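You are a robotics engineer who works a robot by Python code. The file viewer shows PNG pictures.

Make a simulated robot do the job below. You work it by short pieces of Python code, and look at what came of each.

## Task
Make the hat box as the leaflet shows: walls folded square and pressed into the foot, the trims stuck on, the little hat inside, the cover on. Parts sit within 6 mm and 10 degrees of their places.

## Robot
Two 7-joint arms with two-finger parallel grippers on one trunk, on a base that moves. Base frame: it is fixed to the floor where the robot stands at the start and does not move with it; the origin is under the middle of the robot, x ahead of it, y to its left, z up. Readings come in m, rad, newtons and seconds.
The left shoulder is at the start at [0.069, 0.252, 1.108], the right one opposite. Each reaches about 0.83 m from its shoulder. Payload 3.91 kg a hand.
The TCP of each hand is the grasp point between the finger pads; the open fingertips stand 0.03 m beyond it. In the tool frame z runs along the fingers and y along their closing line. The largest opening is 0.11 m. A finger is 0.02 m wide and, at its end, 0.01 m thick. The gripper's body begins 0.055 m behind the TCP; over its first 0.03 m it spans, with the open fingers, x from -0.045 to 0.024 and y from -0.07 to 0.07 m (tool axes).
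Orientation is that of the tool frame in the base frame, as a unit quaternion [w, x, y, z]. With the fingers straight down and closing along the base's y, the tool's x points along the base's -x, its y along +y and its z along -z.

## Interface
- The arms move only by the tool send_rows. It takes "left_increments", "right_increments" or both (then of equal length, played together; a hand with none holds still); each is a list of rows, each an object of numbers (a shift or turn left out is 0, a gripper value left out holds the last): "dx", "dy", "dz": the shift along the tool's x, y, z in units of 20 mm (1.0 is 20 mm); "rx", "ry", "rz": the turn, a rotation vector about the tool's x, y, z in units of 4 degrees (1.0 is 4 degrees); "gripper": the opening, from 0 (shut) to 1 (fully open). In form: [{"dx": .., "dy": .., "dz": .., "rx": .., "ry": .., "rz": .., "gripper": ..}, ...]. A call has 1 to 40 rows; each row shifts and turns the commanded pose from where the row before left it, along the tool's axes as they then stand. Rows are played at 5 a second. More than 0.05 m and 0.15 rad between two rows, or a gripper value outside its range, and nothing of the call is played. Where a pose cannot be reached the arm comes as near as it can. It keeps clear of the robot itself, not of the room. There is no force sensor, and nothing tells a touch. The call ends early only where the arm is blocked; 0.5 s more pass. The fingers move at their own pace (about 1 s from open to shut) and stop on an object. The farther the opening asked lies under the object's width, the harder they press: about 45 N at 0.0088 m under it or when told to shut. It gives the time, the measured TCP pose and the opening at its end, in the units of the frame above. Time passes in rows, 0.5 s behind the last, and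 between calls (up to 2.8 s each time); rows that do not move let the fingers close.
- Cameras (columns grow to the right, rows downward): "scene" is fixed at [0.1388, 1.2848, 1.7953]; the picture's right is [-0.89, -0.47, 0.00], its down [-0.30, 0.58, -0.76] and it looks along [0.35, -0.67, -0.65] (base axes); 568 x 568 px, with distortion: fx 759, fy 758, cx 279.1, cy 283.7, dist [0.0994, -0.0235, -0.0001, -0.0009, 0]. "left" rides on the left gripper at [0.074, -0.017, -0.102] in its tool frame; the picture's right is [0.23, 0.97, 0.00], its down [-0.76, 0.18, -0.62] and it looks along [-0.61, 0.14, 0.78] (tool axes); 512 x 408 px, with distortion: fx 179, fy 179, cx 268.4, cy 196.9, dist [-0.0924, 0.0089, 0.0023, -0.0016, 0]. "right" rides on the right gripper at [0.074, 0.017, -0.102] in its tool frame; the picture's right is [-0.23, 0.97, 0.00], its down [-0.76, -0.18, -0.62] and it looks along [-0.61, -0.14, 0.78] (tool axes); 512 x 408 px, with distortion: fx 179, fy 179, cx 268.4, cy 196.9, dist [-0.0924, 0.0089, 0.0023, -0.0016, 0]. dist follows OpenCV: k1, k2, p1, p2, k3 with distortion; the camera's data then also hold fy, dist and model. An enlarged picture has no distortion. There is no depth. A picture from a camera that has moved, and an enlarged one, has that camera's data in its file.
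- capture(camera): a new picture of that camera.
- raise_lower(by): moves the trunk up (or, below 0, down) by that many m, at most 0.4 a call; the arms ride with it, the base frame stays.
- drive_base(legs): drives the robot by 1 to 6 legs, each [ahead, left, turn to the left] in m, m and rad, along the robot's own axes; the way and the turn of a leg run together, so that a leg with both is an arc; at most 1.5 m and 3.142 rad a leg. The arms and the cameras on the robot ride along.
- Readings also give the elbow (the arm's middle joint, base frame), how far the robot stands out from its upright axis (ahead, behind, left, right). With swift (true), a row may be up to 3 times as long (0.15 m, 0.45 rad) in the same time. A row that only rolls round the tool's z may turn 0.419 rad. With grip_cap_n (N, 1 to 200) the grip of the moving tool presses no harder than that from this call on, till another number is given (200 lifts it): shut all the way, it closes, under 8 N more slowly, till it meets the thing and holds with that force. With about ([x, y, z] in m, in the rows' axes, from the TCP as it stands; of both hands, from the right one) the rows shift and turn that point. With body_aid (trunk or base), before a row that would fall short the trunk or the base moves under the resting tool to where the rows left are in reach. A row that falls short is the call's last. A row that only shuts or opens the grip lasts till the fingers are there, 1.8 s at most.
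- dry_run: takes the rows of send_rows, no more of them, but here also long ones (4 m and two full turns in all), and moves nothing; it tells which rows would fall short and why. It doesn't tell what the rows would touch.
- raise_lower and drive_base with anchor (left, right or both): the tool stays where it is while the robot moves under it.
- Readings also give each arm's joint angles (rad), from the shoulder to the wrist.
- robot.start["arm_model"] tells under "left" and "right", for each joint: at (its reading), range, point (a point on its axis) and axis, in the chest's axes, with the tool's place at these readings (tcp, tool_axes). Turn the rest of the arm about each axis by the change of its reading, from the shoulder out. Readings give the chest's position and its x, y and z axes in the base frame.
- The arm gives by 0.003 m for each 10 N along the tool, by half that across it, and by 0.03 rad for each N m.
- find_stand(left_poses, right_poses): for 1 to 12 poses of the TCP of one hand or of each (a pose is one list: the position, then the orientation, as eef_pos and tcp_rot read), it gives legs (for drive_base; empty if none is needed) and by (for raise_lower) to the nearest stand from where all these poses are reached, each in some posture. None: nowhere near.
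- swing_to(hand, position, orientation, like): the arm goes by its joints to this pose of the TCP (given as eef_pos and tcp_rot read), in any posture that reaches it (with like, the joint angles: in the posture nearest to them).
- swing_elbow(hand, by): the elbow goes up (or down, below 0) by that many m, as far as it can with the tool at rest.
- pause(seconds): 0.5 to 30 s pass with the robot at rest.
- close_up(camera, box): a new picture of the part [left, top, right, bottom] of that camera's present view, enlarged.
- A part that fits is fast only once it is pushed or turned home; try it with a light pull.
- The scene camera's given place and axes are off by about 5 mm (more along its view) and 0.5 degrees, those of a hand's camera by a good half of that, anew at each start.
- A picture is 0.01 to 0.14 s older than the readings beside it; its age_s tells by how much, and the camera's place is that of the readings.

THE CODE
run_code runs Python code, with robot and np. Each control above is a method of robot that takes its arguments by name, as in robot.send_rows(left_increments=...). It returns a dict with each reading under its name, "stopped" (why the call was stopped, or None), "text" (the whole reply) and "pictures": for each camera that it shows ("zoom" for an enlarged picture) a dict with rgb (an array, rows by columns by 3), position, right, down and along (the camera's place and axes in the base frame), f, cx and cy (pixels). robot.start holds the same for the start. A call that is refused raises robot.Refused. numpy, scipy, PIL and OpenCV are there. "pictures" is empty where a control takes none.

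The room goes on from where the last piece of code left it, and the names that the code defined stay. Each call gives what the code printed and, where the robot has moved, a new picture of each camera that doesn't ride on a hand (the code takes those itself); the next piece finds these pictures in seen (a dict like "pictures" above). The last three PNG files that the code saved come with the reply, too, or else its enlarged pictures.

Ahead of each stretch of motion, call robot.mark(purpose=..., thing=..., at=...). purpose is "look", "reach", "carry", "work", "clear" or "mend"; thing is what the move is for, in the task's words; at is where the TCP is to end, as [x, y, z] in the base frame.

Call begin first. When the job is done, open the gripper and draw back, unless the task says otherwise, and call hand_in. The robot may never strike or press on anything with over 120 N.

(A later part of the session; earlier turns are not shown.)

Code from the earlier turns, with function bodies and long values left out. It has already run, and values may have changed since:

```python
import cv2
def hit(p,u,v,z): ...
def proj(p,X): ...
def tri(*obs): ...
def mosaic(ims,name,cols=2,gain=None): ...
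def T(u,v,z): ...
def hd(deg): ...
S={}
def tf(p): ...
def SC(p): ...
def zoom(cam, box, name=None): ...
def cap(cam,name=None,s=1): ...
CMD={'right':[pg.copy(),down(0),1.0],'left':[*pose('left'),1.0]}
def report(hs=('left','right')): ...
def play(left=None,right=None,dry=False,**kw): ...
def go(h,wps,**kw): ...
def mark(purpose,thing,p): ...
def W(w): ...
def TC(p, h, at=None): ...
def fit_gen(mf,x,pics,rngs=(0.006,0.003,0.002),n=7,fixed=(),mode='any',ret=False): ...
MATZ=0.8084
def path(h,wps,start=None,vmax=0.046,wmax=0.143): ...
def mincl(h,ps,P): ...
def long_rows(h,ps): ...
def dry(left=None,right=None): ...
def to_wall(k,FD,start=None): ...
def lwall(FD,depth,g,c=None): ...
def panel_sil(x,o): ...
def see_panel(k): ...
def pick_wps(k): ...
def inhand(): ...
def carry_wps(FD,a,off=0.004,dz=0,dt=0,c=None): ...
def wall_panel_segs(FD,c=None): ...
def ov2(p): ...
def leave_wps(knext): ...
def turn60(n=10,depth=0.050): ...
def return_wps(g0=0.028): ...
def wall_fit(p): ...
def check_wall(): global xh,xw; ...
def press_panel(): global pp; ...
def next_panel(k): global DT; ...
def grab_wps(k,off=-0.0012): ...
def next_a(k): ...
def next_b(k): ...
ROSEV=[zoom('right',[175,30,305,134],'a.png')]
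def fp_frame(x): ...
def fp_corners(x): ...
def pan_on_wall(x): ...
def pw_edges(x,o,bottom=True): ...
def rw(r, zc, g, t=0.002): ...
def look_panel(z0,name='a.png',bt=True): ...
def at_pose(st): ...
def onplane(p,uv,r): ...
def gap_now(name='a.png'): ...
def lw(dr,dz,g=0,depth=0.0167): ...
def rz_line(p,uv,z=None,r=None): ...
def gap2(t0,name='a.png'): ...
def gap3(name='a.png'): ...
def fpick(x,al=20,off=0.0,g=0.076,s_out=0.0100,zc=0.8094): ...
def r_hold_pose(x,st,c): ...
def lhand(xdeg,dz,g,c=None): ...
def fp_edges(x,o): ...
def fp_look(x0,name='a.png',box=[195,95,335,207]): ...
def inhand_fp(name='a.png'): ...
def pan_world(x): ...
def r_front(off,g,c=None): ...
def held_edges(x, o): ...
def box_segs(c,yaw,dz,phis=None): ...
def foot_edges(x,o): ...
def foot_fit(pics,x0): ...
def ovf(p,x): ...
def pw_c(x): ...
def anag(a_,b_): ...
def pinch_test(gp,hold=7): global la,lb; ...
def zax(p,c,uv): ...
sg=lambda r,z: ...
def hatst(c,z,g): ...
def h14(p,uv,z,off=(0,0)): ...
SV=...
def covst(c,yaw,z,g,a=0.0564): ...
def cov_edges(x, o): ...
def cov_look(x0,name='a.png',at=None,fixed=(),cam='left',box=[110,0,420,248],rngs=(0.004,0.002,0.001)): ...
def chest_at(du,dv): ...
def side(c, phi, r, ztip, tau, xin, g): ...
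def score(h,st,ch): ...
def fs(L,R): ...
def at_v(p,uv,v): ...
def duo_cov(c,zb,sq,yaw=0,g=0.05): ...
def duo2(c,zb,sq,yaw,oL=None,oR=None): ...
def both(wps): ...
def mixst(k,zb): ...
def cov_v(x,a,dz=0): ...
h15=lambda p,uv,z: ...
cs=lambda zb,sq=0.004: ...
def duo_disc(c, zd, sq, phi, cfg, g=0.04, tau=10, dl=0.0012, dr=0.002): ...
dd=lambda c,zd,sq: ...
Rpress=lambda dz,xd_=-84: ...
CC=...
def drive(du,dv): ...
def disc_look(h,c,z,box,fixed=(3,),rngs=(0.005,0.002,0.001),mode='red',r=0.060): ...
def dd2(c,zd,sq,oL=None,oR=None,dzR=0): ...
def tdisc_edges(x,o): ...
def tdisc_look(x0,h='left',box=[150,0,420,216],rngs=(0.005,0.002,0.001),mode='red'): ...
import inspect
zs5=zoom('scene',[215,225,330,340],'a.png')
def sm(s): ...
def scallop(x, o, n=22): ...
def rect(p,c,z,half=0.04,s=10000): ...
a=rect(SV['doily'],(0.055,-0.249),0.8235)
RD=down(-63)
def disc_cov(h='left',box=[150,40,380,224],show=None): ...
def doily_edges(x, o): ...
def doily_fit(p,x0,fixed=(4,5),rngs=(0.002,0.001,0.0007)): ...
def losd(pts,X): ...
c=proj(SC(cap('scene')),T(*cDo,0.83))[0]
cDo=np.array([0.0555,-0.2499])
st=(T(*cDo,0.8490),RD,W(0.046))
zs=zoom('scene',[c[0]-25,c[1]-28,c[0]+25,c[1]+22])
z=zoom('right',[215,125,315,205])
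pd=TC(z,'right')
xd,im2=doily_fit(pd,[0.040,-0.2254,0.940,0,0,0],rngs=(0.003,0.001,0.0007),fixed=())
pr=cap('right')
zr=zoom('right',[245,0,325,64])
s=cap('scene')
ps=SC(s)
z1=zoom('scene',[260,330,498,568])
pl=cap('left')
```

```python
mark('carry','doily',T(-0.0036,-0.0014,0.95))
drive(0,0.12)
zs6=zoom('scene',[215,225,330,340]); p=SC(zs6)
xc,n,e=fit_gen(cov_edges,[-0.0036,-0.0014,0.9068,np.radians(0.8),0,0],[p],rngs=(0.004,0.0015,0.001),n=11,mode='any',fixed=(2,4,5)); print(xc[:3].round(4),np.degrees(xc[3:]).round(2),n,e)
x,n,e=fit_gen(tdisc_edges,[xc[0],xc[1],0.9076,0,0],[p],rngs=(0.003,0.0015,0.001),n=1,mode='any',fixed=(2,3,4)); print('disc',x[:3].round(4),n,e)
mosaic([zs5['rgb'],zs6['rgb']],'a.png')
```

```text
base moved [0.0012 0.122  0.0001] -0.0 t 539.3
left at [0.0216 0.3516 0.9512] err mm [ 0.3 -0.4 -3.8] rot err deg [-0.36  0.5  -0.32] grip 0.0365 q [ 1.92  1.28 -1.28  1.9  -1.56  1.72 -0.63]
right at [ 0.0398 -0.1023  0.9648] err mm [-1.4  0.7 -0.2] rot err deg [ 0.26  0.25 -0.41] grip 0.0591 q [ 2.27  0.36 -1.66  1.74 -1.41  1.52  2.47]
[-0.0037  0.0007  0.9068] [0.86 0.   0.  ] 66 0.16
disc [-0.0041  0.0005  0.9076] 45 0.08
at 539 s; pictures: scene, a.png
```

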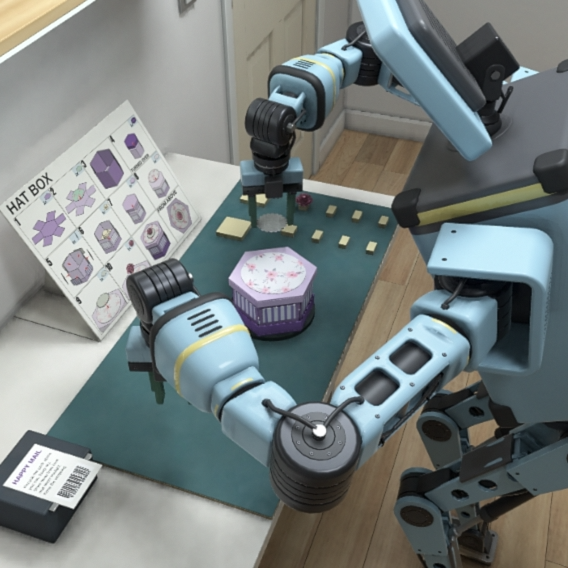

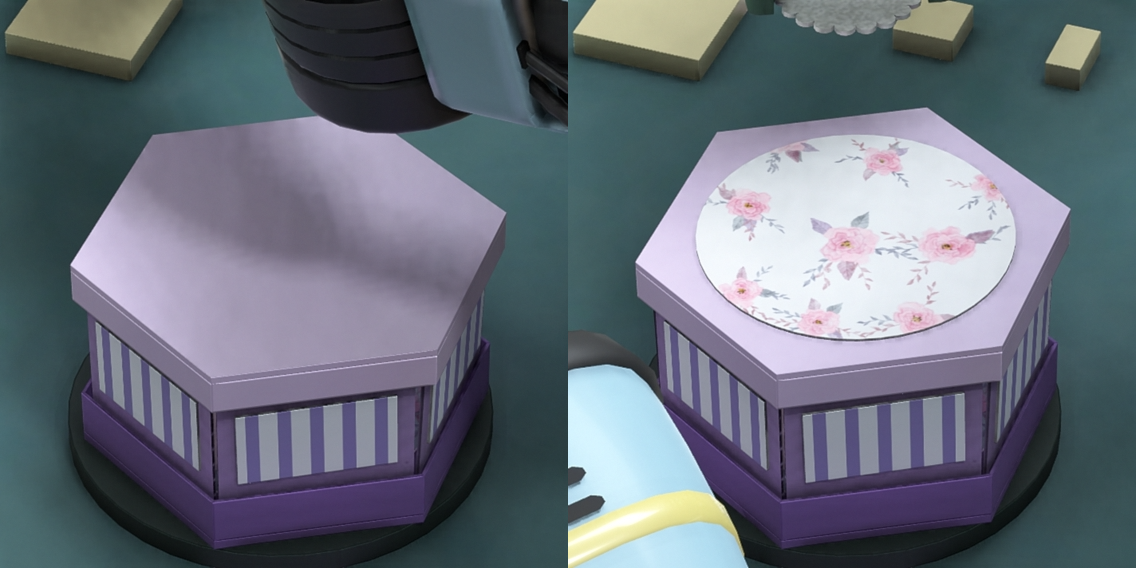

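```python
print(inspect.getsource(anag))
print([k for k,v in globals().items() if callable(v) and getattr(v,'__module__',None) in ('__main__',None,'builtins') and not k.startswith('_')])
a=anag(zs5['rgb'],zs6['rgb'])
mosaic([cv2.resize(a,None,fx=2,fy=2,interpolation=cv2.INTER_CUBIC)],'a.png',cols=1)
```

```text
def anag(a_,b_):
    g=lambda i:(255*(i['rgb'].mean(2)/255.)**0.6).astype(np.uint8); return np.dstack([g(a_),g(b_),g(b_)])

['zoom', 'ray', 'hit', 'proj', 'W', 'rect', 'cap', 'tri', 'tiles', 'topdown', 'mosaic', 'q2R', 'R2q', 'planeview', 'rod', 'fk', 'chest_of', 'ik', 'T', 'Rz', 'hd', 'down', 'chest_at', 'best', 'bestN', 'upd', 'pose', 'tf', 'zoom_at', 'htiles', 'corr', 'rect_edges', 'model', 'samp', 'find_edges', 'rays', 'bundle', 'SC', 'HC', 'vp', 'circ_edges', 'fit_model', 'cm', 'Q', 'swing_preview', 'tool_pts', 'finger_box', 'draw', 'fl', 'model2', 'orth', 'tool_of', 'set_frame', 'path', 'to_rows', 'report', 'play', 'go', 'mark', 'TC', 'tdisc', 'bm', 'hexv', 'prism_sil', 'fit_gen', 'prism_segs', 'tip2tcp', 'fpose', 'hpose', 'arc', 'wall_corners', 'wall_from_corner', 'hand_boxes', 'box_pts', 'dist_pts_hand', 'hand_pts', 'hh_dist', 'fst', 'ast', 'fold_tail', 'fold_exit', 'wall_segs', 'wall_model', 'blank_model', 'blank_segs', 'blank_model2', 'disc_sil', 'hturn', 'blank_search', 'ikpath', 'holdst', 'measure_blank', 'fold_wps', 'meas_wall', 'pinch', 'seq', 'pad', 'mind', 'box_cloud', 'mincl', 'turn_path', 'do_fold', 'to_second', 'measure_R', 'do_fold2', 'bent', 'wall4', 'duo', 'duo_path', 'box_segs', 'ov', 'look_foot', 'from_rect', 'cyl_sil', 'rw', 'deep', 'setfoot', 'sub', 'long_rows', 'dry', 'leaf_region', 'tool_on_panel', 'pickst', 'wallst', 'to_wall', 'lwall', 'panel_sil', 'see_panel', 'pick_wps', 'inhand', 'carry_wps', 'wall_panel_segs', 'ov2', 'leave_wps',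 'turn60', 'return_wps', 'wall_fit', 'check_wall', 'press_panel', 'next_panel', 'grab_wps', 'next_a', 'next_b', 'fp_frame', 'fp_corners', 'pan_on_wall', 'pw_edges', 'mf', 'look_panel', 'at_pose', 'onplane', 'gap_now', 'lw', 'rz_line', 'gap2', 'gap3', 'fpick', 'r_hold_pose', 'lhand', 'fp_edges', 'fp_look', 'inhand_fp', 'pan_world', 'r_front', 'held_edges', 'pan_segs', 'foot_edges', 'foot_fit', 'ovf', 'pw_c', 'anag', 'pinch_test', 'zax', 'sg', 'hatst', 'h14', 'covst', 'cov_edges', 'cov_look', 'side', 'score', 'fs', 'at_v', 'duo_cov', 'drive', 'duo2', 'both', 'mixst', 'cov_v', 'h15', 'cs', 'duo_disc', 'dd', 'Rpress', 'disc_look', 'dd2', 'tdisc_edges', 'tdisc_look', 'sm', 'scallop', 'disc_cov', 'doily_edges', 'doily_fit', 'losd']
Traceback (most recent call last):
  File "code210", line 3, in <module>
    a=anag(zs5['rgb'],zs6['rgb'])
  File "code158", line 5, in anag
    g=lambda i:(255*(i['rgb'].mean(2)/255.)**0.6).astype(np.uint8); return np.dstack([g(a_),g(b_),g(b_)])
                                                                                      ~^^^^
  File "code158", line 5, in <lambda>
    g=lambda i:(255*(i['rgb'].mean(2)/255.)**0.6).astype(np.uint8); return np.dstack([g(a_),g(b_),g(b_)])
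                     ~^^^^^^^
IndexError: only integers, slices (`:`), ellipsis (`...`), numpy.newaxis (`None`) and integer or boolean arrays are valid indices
at 539 s; pictures: none, as the robot has not moved
```

```python
a=anag(zs5,zs6)
mosaic([cv2.resize(a,None,fx=2,fy=2,interpolation=cv2.INTER_CUBIC)],'a.png',cols=1)
```

```text
at 539 s; pictures: a.png
```

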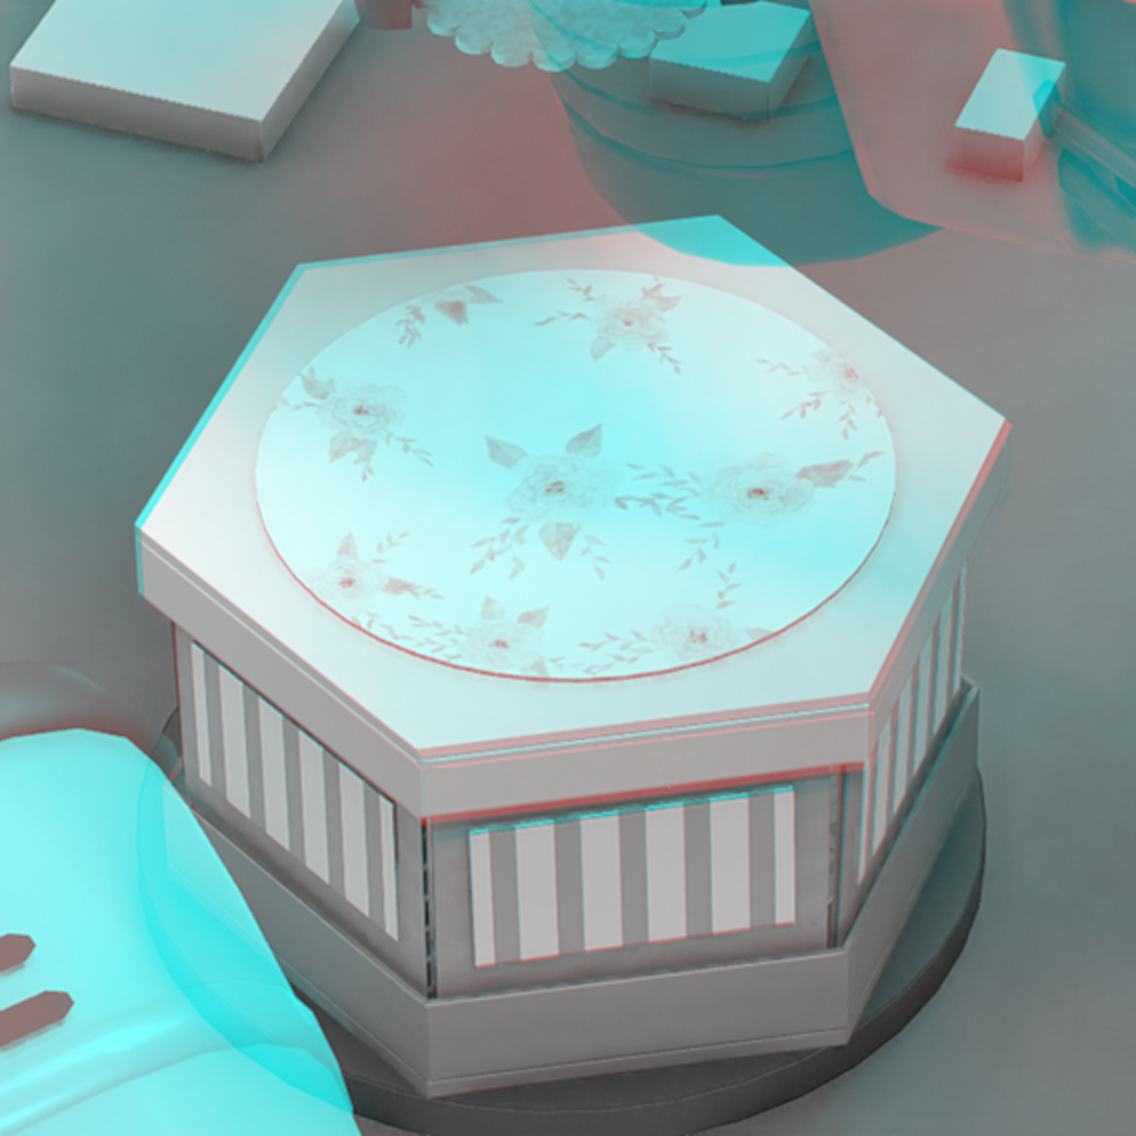

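```python
xf=foot_fit([SC(zs5)],[-0.005,0.002,np.radians(0.8)])
xf=foot_fit([SC(zs6)],[-0.005,0.002,np.radians(0.8)])
```

```text
foot mm [-69.6 -36.3] yaw 0.6 10 0.05
foot mm [-3.7  2.6] yaw 0.6 15 0.1
at 539 s; pictures: none, as the robot has not moved
```

```python
cQ=np.array([-0.0039,0.0010])
Rw=path('right',[(T(0.004,-0.018,0.958),RD,None,6),(T(*cQ,0.944),RD,None,4)])
print(mincl('right',Rw,CC)); dry(right=Rw)
mark('carry','doily',T(*cQ,0.938))
play(right=Rw)
def tri_look(h='right',zd=None,box=[150,45,380,229],dbox=[215,125,315,205],fx=()):
    xc,xw_,p=disc_cov(h,box)
    t=tf(CMD[h][0]); z=zoom(h,dbox); pd=TC(z,h)
    xd,im2=doily_fit(pd,[xw_[0] if zd is not None else t[0],xw_[1] if zd is not None else t[1],t[2]-0.025 if zd is None else zd,0,0,0],rngs=(0.003,0.001,0.0007),fixed=fx)
    print('doily - disc mm',((xd[:3]-xw_[:3])*1000).round(1))
    return xc,xw_,xd,p,im2
xc,xw_,xd,p,im2=tri_look()
zs=zoom('scene',[235,230,315,310])
mosaic([zs['rgb'],p['rgb'],im2],'a.png',cols=3)
```

```text
[40, 32, 29, 27, 26, 24, 21, 16, 12, 10]
dry: every row is in reach
t 541.8
right at [-0.0059  0.0002  0.944 ] err mm [-2.  -0.8  0. ] rot err deg [ 0.31  0.1  -0.4 ] grip 0.0591 q [ 2.23  0.08 -1.66  1.66 -1.43  1.48  2.66]
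cover [0.     0.0022 0.9073] [0.57 0.   0.  ] 54 0.08
disc [-0.0006  0.0027  0.9079] 27 0.11 rel mm [-0.62  0.52]
doily [-0.0038  0.0008  0.9187] [-0.3  0.7  1.3] 52 0.08
doily - disc mm [-3.2 -1.9 10.8]
at 542 s; pictures: scene, a.png
```

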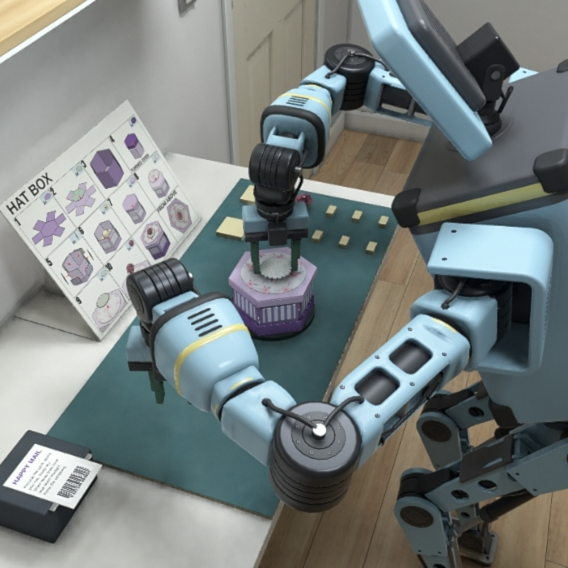

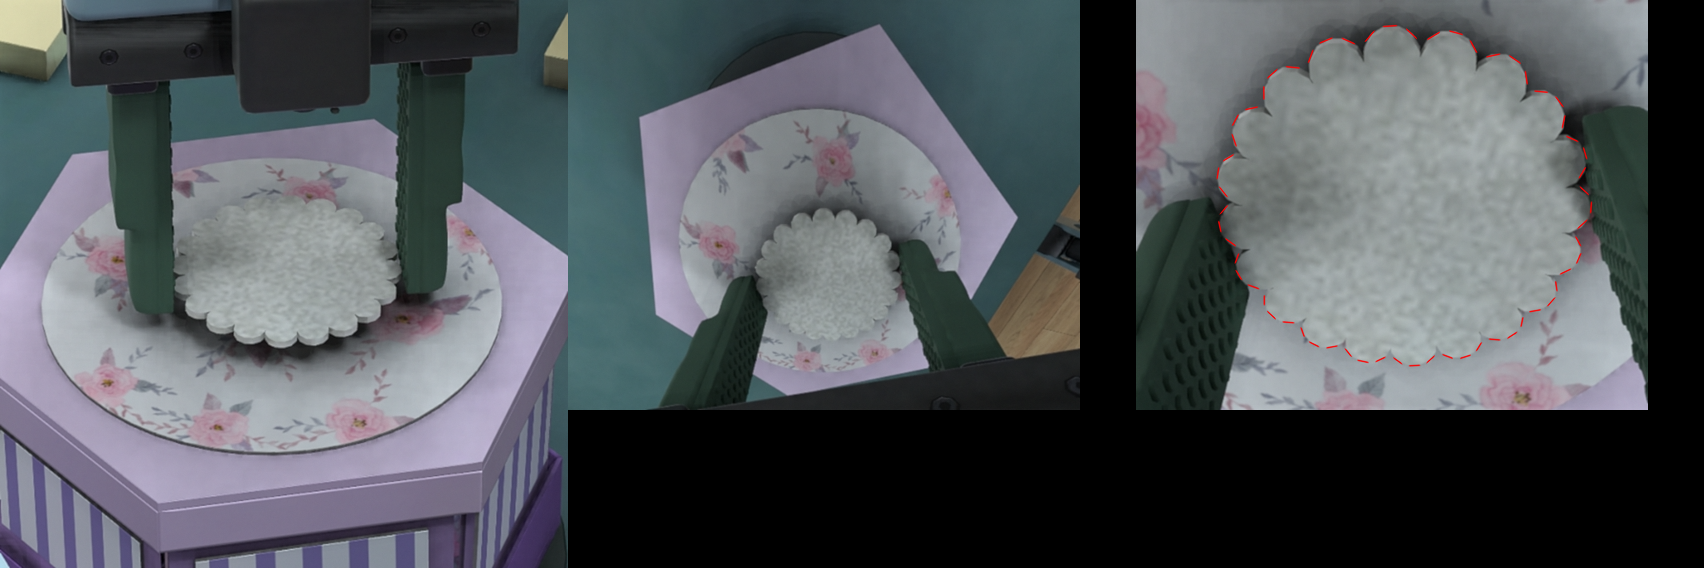

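```python
cQ=np.array([-0.0010,0.0026])
mark('carry','doily',T(*cQ,0.9378))
go('right',[(T(*cQ,0.9378),RD,None,4)])
xc,xw_,xd,p,im2=tri_look()
zs=zoom('scene',[235,230,315,310])
mosaic([zs['rgb'],p['rgb'],im2],'a.png',cols=3)
```

```text
t 542.9
right at [-0.0036  0.0024  0.9363] err mm [-2.6 -0.2 -1.5] rot err deg [ 0.31  0.1  -0.4 ] grip 0.0591 q [ 2.22  0.07 -1.67  1.65 -1.44  1.47  2.66]
cover [0.0009 0.0021 0.9066] [0.55 0.   0.  ] 46 0.08
disc [0.0004 0.0027 0.9072] 26 0.06 rel mm [-0.53  0.59]
doily [-0.0009  0.0024  0.9125] [-0.3  0.6  1.4] 56 0.09
doily - disc mm [-1.3 -0.2  5.2]
at 543 s; pictures: scene, a.png
```

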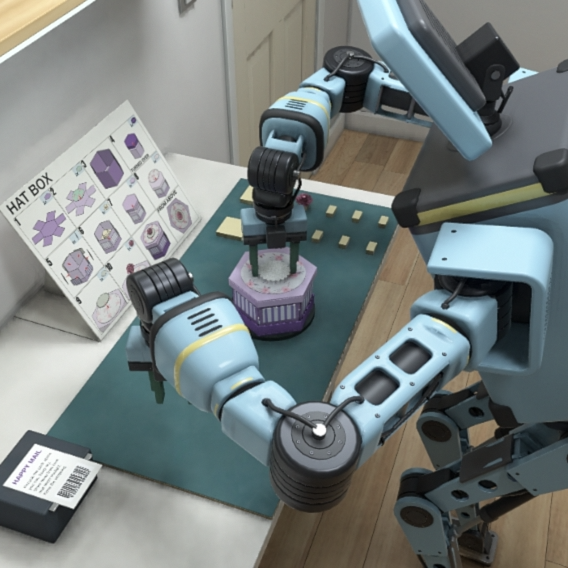

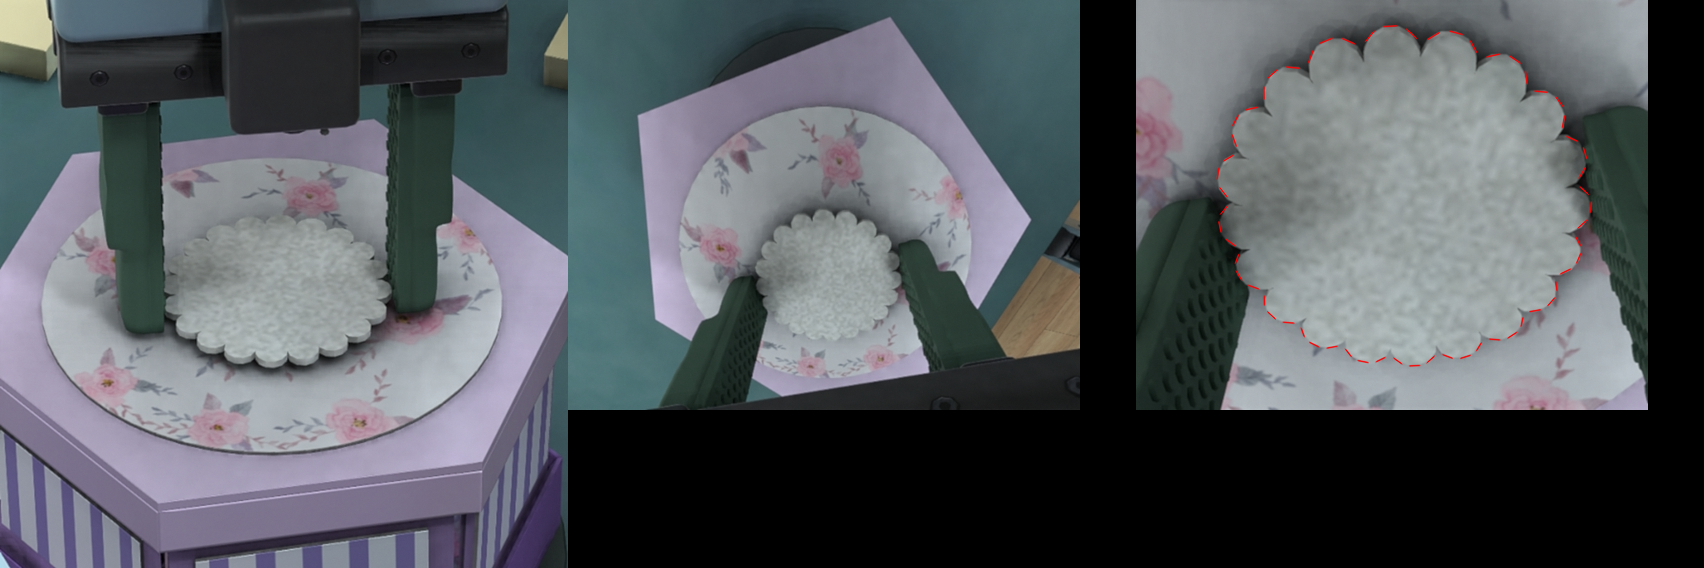

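```python
cQ=np.array([0.0003,0.0028])
mark('carry','doily',T(*cQ,0.937))
a=(T(*cQ,0.9370),RD,W(0.046)); b=(T(*cQ,0.9370),RD,W(0.067))
play(right=[a,a,b,b,b,b])
xc,xw_,xd,p,im2=tri_look(zd=0.9092)
zs=zoom('scene',[235,230,315,310])
mosaic([zs['rgb'],p['rgb'],im2],'a.png',cols=3)
```

```text
t 544.4
right at [-0.0025  0.0028  0.9366] err mm [-2.8  0.  -0.4] rot err deg [ 0.15  0.05 -0.4 ] grip 0.0668 q [ 2.22  0.07 -1.67  1.64 -1.44  1.47  2.65]
cover [-0.002   0.0007  0.9068] [0.47 0.   0.  ] 43 0.06
disc [-0.0025  0.0013  0.9074] 30 0.06 rel mm [-0.55  0.53]
doily [-0.0019  0.002   0.9096] [-0.2  0.2  0. ] 55 0.05
doily - disc mm [0.6 0.7 2.2]
at 544 s; pictures: scene, a.png
```

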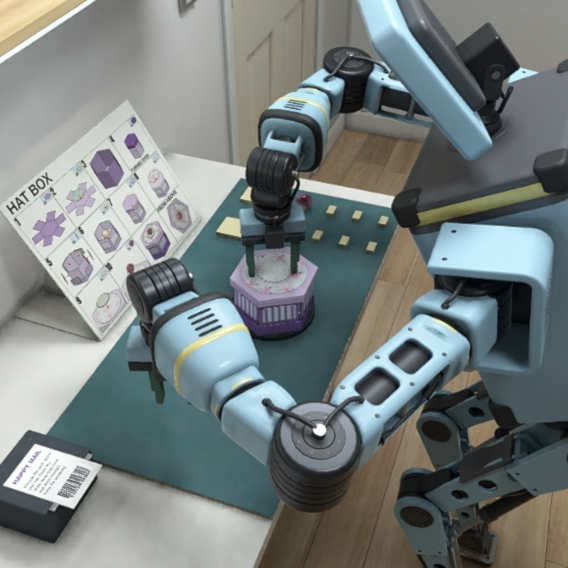

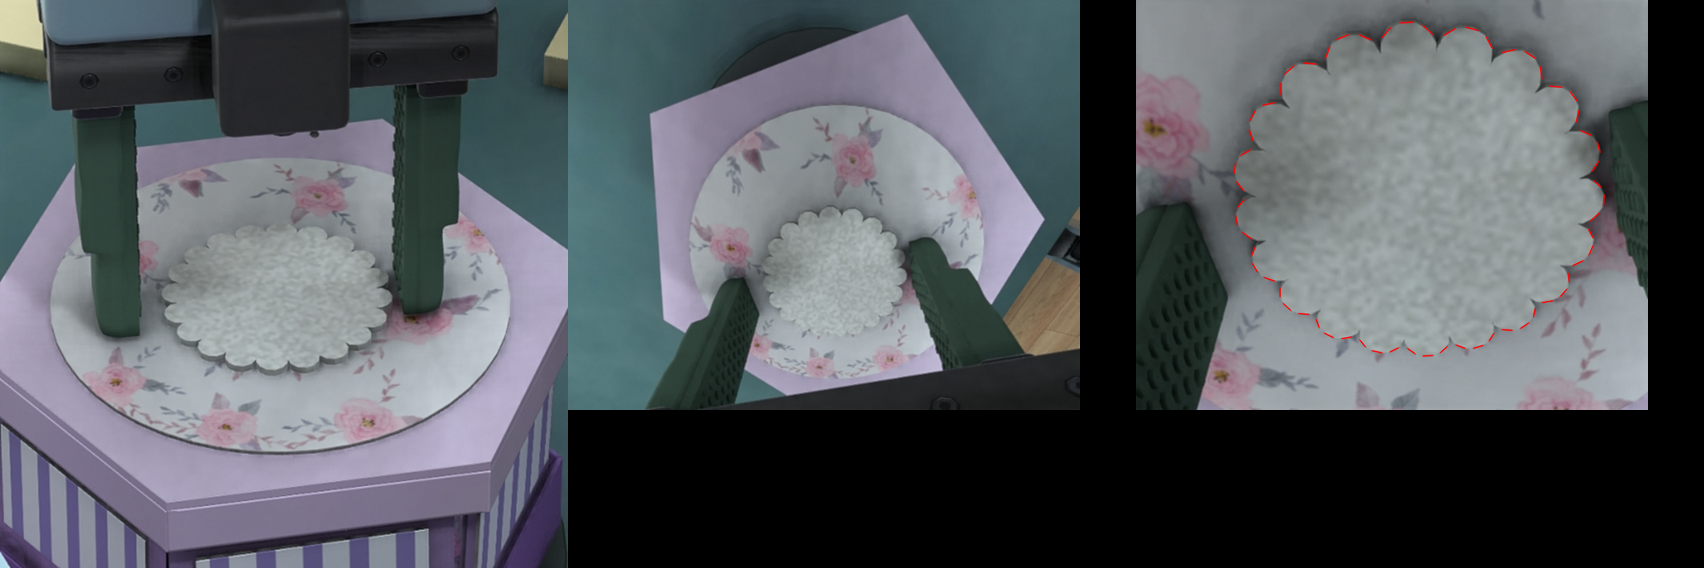

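```python
def scene_all(x0=(-0.005,0.001)):
    z=zoom('scene',[215,225,330,340]); p=SC(z)
    xc,n,e=fit_gen(cov_edges,[x0[0],x0[1],0.9068,np.radians(0.8),0,0],[p],rngs=(0.004,0.0015,0.001),n=11,mode='any',fixed=(2,4,5)); print('cover mm',(xc[:2]*1000).round(1),np.degrees(xc[3]).round(2),n,e)
    x,n,e=fit_gen(tdisc_edges,[xc[0],xc[1],0.9076,0,0],[p],rngs=(0.003,0.0015,0.001),n=1,mode='any',fixed=(2,3,4)); print('disc mm',(x[:2]*1000).round(1),n,e)
    xf=foot_fit([p],[-0.0037,0.0026,np.radians(0.6)])
    return z,xc,x,xf
zs7,*_=scene_all()
mosaic([cv2.resize(anag(zs6,zs7),None,fx=2,fy=2,interpolation=cv2.INTER_CUBIC)],'a.png',cols=1)
```

```text
cover mm [-5.8  0.1] 0.85 61 0.17
disc mm [-6.1 -0.4] 37 0.15
foot mm [-3.7  2.5] yaw 0.5 11 0.09
at 544 s; pictures: a.png
```

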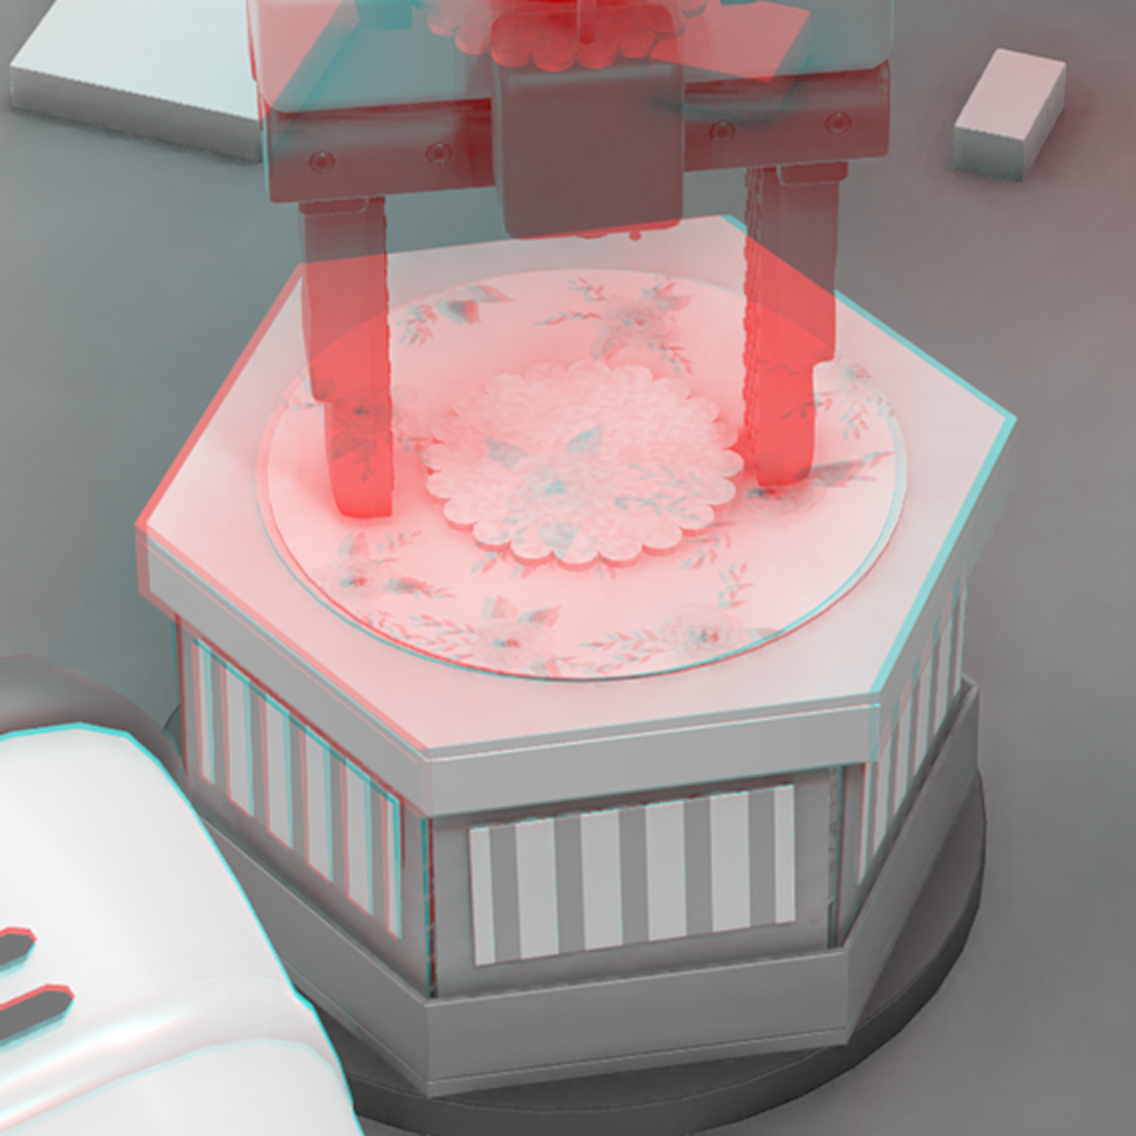

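```python
cQ=np.array([-0.0012,0.0024])
mark('work','doily',T(*cQ,0.935))
Rw=path('right',[(T(0.0,0.0028,0.9455),RD,W(0.067),3),(T(*cQ,0.9465),RD,W(0.024),1),(T(*cQ,0.9460),RD,None,3),(T(*cQ,0.9395),RD,None,3),(T(*cQ,0.9350),RD,None,3),(None,None,None,2)])
play(right=Rw)
xc,xw_,xd,p,im2=tri_look(zd=0.906,fx=(4,5))
zs=zoom('scene',[235,230,315,310])
mosaic([zs['rgb'],p['rgb'],im2],'a.png',cols=3)
```

```text
t 547.9
right at [-0.0041  0.0023  0.9383] err mm [-2.9 -0.1  3.3] rot err deg [ 0.47  0.4  -0.56] grip 0.0296 q [ 2.22  0.07 -1.67  1.65 -1.44  1.48  2.66]
Traceback (most recent call last):
  File "code213", line 7, in tri_look
    xc,xw_,p=disc_cov(h,box)
             ~~~~~~~~^^^^^^^
  File "code201", line 3, in disc_cov
    xc,n,e=fit_gen(cov_edges,[-0.005,0.0025,0.908,np.radians(0.8),0,0],[p],rngs=(0.005,0.002,0.001),n=11,mode='any',fixed=(4,5)); print('cover',xc[:3].round(4),np.degrees(xc[3:]).round(2),n,e)
           ~~~~~~~^^^^^^^^^^^^^^^^^^^^^^^^^^^^^^^^^^^^^^^^^^^^^^^^^^^^^^^^^^^^^^^^^^^^^^^^^^^^^^^^^^^^^^^^^^^^^^^^^^^^^^^^^^^^^^
  File "code28", line 23, in fit_gen
    s=least_squares(res,x[fr],loss='cauchy',x_scale=1e-3); x[fr]=s.x
  File "code28", line 22, in res
    return np.concatenate(out)
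           ~~~~~~~~~~~~~~^^^^^
ValueError: need at least one array to concatenate
at 548 s; pictures: scene, 933_zoom.png
```

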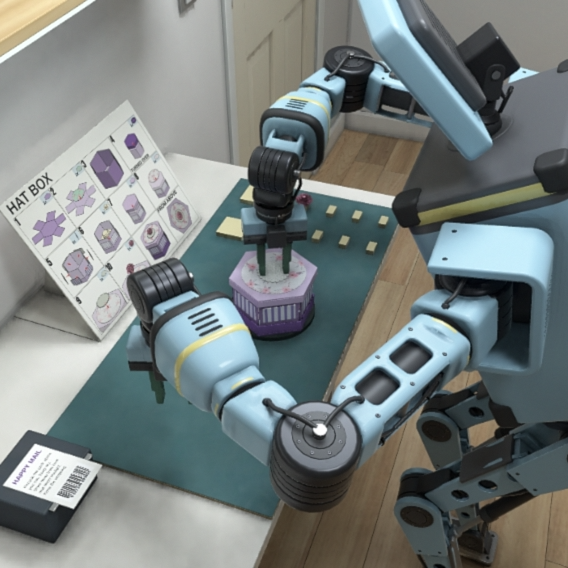

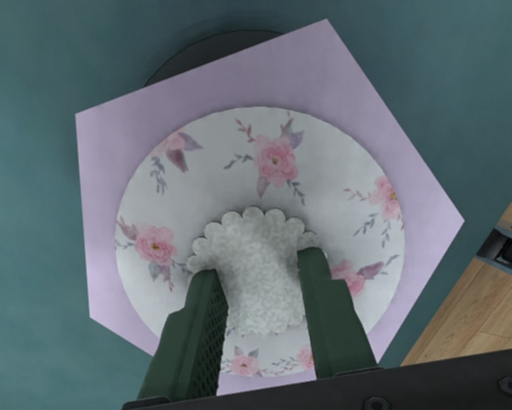

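```python
def disc_cov(h='left',box=[150,40,380,224],x0=(-0.002,0.001,0.907)):
    z=zoom(h,box); p=TC(z,h); best=None
    for d in [(0,0,0),(0.003,0,0),(-0.003,0,0),(0,0.003,0),(0,-0.003,0),(0,0,-0.004),(0.003,0,-0.004),(0,0.003,-0.004)]:
        try: r=fit_gen(cov_edges,[x0[0]+d[0],x0[1]+d[1],x0[2]+d[2],np.radians(0.6),0,0],[p],rngs=(0.004,0.002,0.001),n=11,mode='any',fixed=(4,5))
        except Exception: continue
        if best is None or r[1]-100*r[2]>best[1]-100*best[2]: best=r
    xc,n,e=best; print('cover',xc[:3].round(4),np.degrees(xc[3:]).round(2),n,e)
    x,n,e=fit_gen(tdisc_edges,[xc[0],xc[1],xc[2]+0.0006,0,0],[p],rngs=(0.003,0.0015,0.001),n=1,mode='any',fixed=(2,3,4)); print('disc',x[:3].round(4),n,e,'rel mm',((x[:2]-xc[:2])*1000).round(2))
    return xc,x,p
def tri_look(h='right',box=[150,45,380,229],dbox=[215,125,315,205]):
    xc,xw_,p=disc_cov(h,box); z=zoom(h,dbox); pd=TC(z,h)
    xd,im2=doily_fit(pd,[xw_[0]+0.0006,xw_[1]+0.0007,xw_[2]+0.0022,0,0,0],rngs=(0.002,0.001,0.0007),fixed=(2,4,5))
    print('doily - disc mm',((xd[:3]-xw_[:3])*1000).round(1))
    return xc,xw_,xd,p,im2
xc,xw_,xd,p,im2=tri_look()
zs8,*_=scene_all()
mosaic([zs8['rgb'],p['rgb'],im2],'a.png',cols=3); report(['right'])
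```

```text
cover [-0.0004  0.0017  0.9029] [0.28 0.   0.  ] 48 0.11
disc [-0.0008  0.0024  0.9035] 31 0.08 rel mm [-0.38  0.67]
doily [-0.0001  0.003   0.9057] [-0.6  0.   0. ] 38 0.06
doily - disc mm [0.7 0.6 2.2]
cover mm [-4.7  0.9] 0.71 63 0.16
disc mm [-5.   0.5] 37 0.14
foot mm [-3.9  2.6] yaw 0.2 10 0.06
right at [-0.0041  0.0023  0.9383] err mm [-2.9 -0.1  3.3] rot err deg [ 0.47  0.4  -0.56] grip 0.0296 q [ 2.22  0.07 -1.67  1.65 -1.44  1.48  2.66]
at 548 s; pictures: a.png
```

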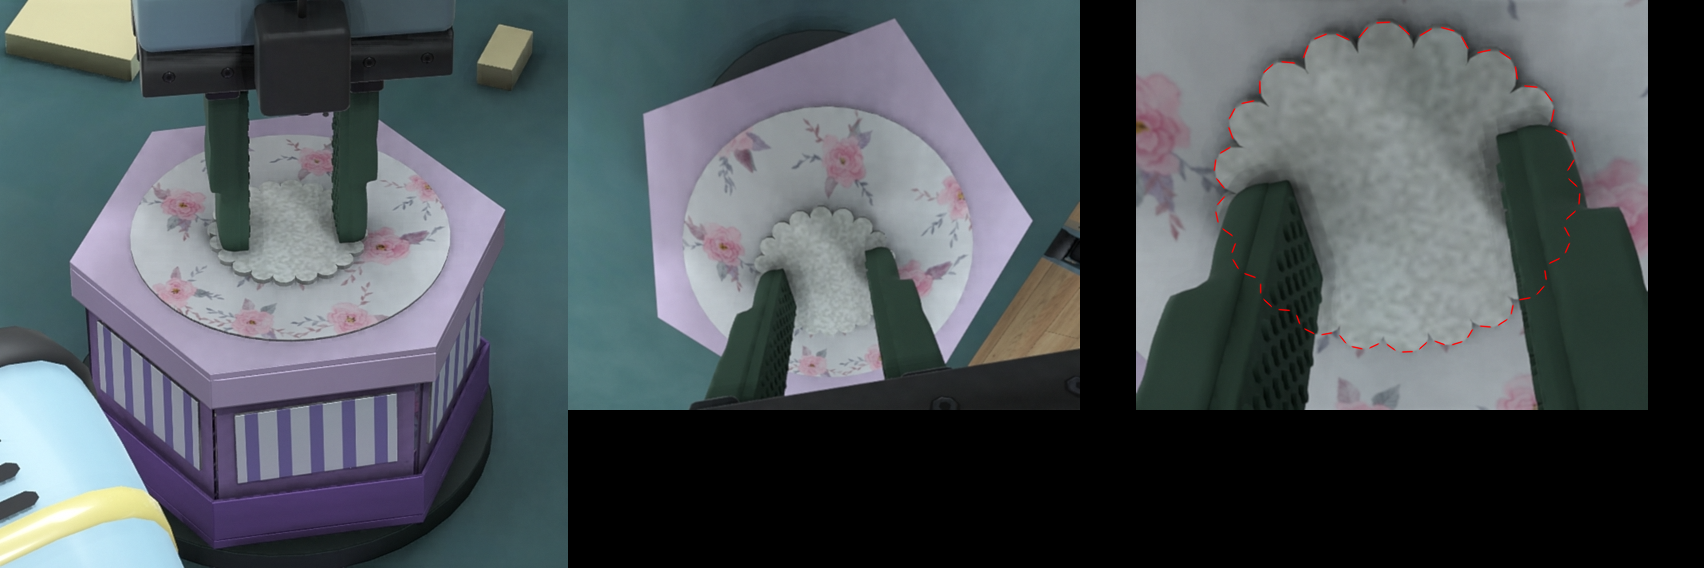

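```python
mark('work','doily',T(cQ[0]+0.0010,cQ[1]+0.0016,0.9378))
g=W(0.0298)
play(right=[(T(*cQ,0.9350),RD,g),(T(*cQ,0.9365),RD,g),(T(*cQ,0.9378),RD,g),(T(cQ[0]+0.0005,cQ[1]+0.0008,0.9378),RD,g),(T(cQ[0]+0.0010,cQ[1]+0.0016,0.9378),RD,g)])
xc,xw_,xd,p,im2=tri_look()
zs9,*_=scene_all()
mosaic([zs9['rgb'],anag(zs8,zs9),im2],'a.png',cols=3)
```

```text
t 549.1
right at [-0.0037  0.0029  0.9393] err mm [-3.5 -1.1  1.5] rot err deg [ 0.36  0.2  -0.3 ] grip 0.0294 q [ 2.22  0.07 -1.67  1.65 -1.44  1.48  2.66]
cover [0.001  0.0034 0.9056] [0.14 0.   0.  ] 49 0.08
disc [0.0006 0.004  0.9062] 32 0.12 rel mm [-0.44  0.66]
doily [0.0013 0.0047 0.9084] [-0.6  0.   0. ] 42 0.06
doily - disc mm [0.7 0.6 2.2]
cover mm [-3.2  1.5] 0.6 63 0.18
disc mm [-3.3  1.1] 40 0.09
foot mm [-3.3  2.7] yaw 0.9 12 0.07
at 549 s; pictures: scene, a.png
```

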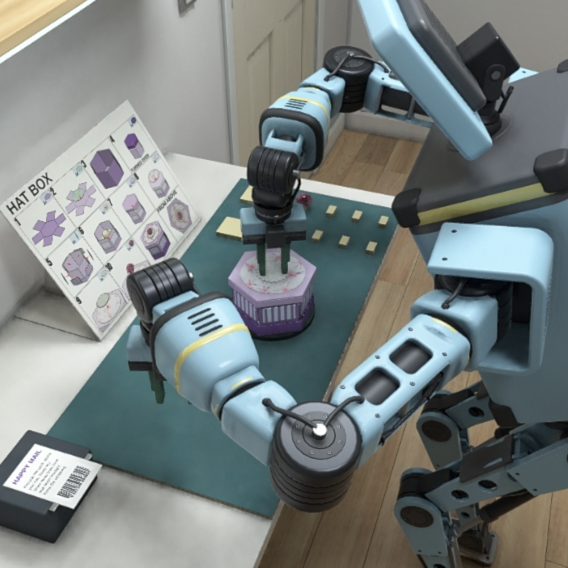

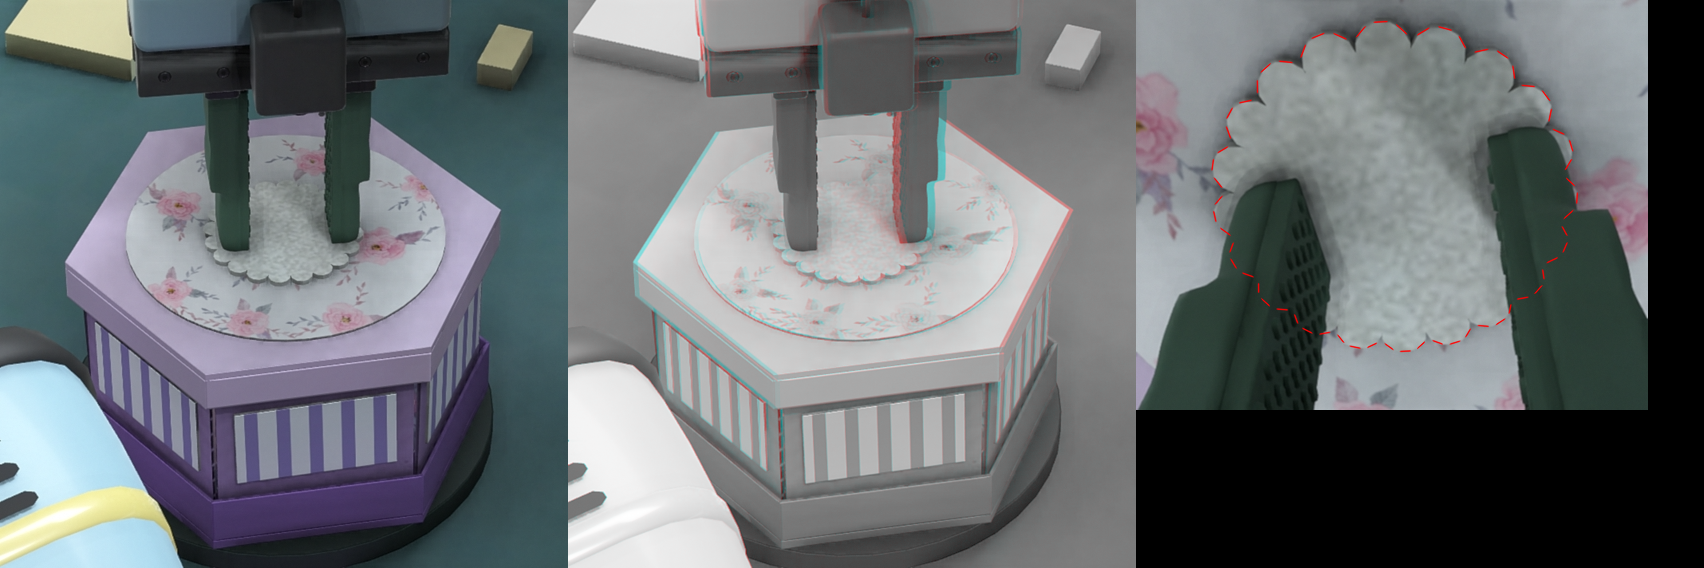

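```python
def blob(p,uv,r=30):
    img=p['rgb'].astype(float); u,v=int(uv[0]),int(uv[1]); c=np.median(img[max(v-2,0):v+3,u-2:u+3].reshape(-1,3),0)
    m=(np.abs(img-c).sum(2)<36).astype(np.uint8); n,lab=cv2.connectedComponents(m); yy,xx=np.nonzero(lab==lab[v,u]); return xx.mean(),yy.mean(),len(xx),xx.max()-xx.min()
obs=[(SV['rose'],(298,222)),(ROSEV[0],(261,276)),(ROSEV[1],(270,194)),(ROSEV[2],(246,20))]
B=[blob(p_,uv) for p_,uv in obs]; print(np.round(B,1))
X,e=tri(*[(o[0],b[0],b[1]) for o,b in zip(obs,B)]); print(tf(X),e)
for i,j in [(0,1),(0,3),(1,3)]:
    X2,e=tri((obs[i][0],*B[i][:2]),(obs[j][0],*B[j][:2])); print(i,j,tf(X2),e)
p_=ROSEV[1]; print('block corners',[tf(hit(p_,u,v,MATZ)).round(4) for u,v in [(190,375),(306,398),(346,337)]], [tf(hit(p_,u,v,0.8206)).round(4) for u,v in [(190,316),(308,337)]])
cR=tf(X)[:2]
def rings(p_,c,rz,col=(255,255,0)):
    im=cv2.resize(p_['rgb'],None,fx=2,fy=2,interpolation=cv2.INTER_CUBIC)
    for r,z in rz:
        uv=proj(p_,[T(c[0],c[1],z)+hd(a)*r for a in range(0,361,6)])*2+0.5; cv2.polylines(im,[np.round(uv*16).astype(np.int32)],False,col,1,cv2.LINE_AA,4)
    return im
mosaic([rings(v,cR,[(0.012,0.8206),(0.02,0.835),(0.003,tf(X)[2])]) for v in (ROSEV[1],ROSEV[0])],'a.png',gain=0.75)
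```

```text
[[ 298.5  221.6  484.    33. ]
 [ 262.2  276.9 1259.    38. ]
 [ 269.9  193.2  553.    34. ]
 [ 247.2   20.8 1100.    30. ]]
[ 0.0548 -0.3492  0.8404] [0.0002, 0.001, 0.0003, 0.0005]
0 1 [ 0.0545 -0.3495  0.8405] [0.0006, 0.0006]
0 3 [ 0.0551 -0.349   0.8405] [0.0001, 0.0001]
1 3 [ 0.0546 -0.3494  0.8407] [0.0007, 0.0007]
block corners [array([ 0.0652, -0.3408,  0.8084]), array([ 0.0457, -0.3411,  0.8084]), array([ 0.0452, -0.3595,  0.8084])] [array([ 0.065 , -0.3397,  0.8206]), array([ 0.0454, -0.3406,  0.8206])]
at 549 s; pictures: none, as the robot has not moved
```

View a.png

```text
The path a.png is not an absolute path, it should start with `/`. Maybe you meant /a.png?
```

```python
c=proj(SC(cap('scene')),T(cR[0],cR[1],0.83))[0]; zr0=zoom('scene',[c[0]-15,c[1]-15,c[0]+15,c[1]+15]); pr0=SC(zr0)
mosaic([rings(v,cR,[(0.012,0.8206),(0.02,0.833),(0.003,tf(X)[2])]) for v in (pr0,ROSEV[0])],'b.png',gain=0.75)
```

```text
at 549 s; pictures: none, as the robot has not moved
```

```python
mosaic([rings(pr0,cR,[(0.012,0.8206),(0.02,0.833),(0.003,tf(X)[2])])],'a.png',cols=1,gain=0.75)
mosaic([rings(ROSEV[0],cR,[(0.02,0.833),(0.003,tf(X)[2])])],'b.png',cols=1,gain=0.75)
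```

```text
at 549 s; pictures: a.png, b.png
```

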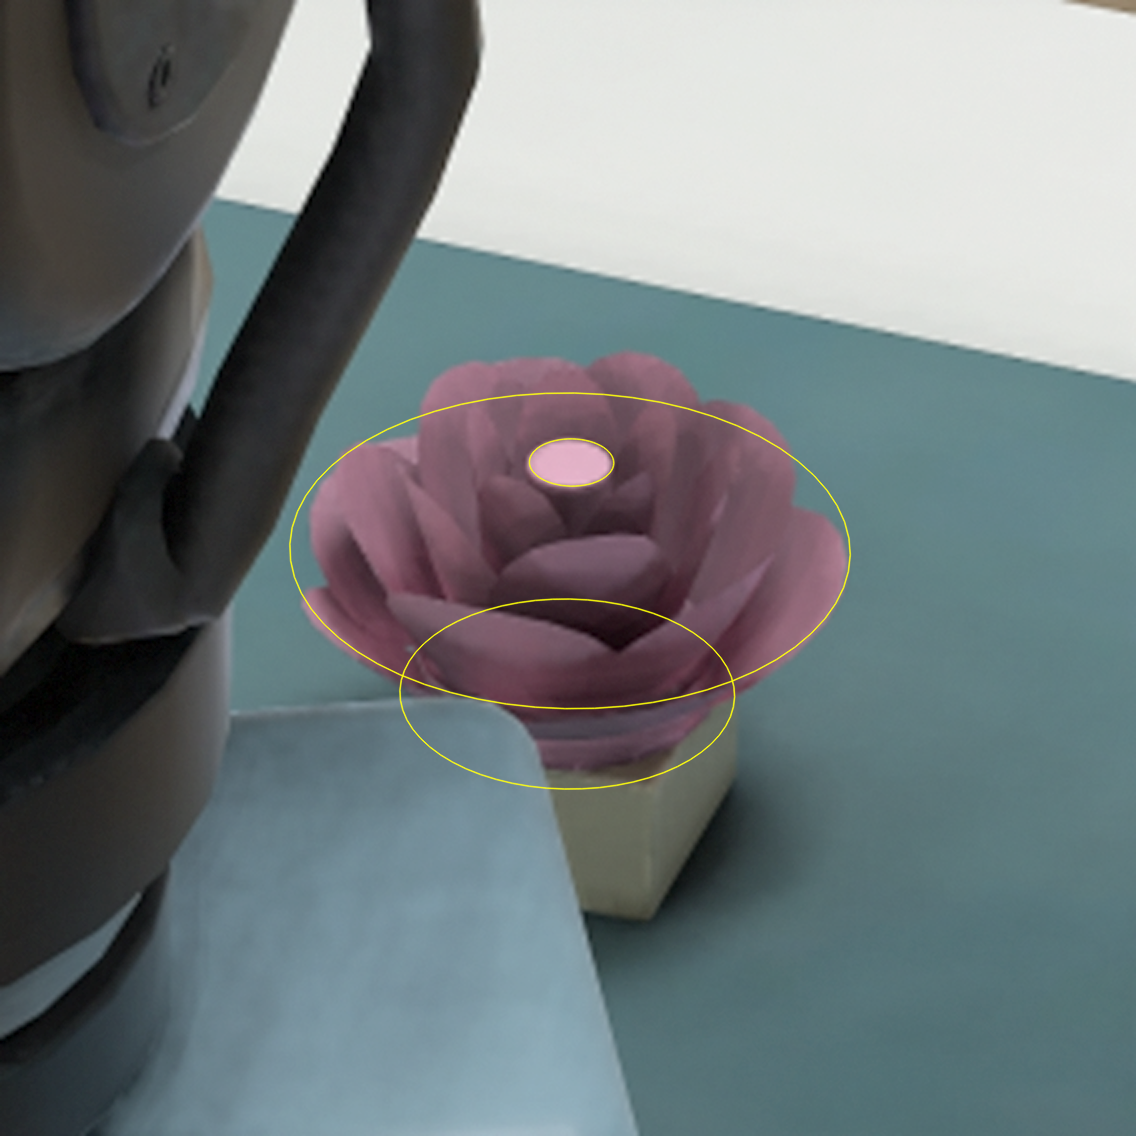

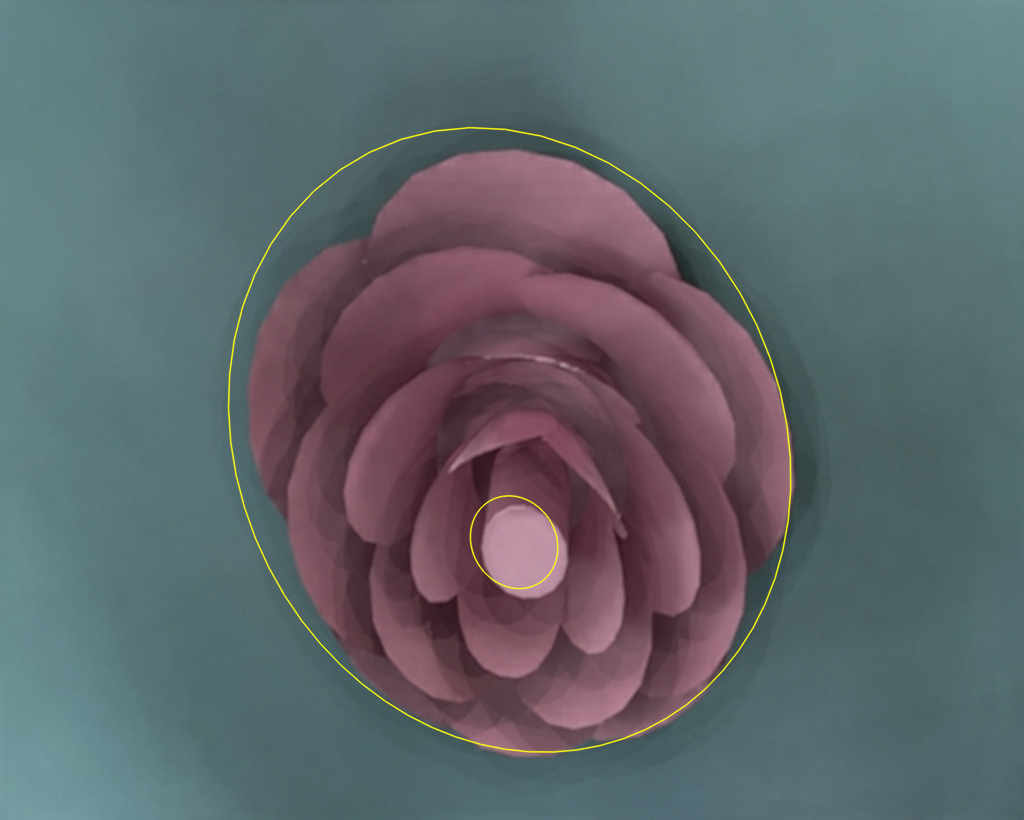

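```python
cR=np.array([0.0552,-0.3493]); t=tf(CMD['right'][0])
Rw=path('right',[(T(t[0],t[1],0.948),None,None,2),(T(0.012,-0.07,0.962),RD,W(0.045),4),(T(0.045,-0.27,0.935),RD,W(0.060),6),(T(*cR,0.893),RD,W(0.060),5),(T(*cR,0.882),RD,None,2)])
print(mincl('right',Rw,CC)); dry(right=Rw)
mark('reach','rose',T(*cR,0.854))
play(right=Rw)
z=zoom('right',[215,100,315,180]); pd=TC(z,'right'); uv=proj(pd,T(*cR,0.8405))[0]; print(uv)
c=proj(SC(cap('scene')),T(cR[0],cR[1],0.84))[0]; zr1=zoom('scene',[c[0]-22,c[1]-22,c[0]+22,c[1]+22])
zs10,*_=scene_all()
mosaic([zr1['rgb'],z['rgb'],zs10['rgb']],'a.png',cols=3)
```

```text
[8, 14, 18, 23, 27, 28, 33, 57, 90, 125, 152, 170, 186, 202, 217, 227, 230, 229, 229]
dry: every row is in reach
t 553.3
right at [ 0.0558 -0.3492  0.8815] err mm [ 0.6  0.1 -0.5] rot err deg [ 0.21  0.15 -0.15] grip 0.0598 q [ 2.15  0.97 -1.77  1.88 -1.58  1.42  2.  ]
[267.7837 300.3868]
cover mm [-2.8  1.5] 0.56 66 0.15
disc mm [-3.1  1.4] 44 0.11
foot mm [-3.7  2.7] yaw 0.1 10 0.06
at 553 s; pictures: scene, a.png
```

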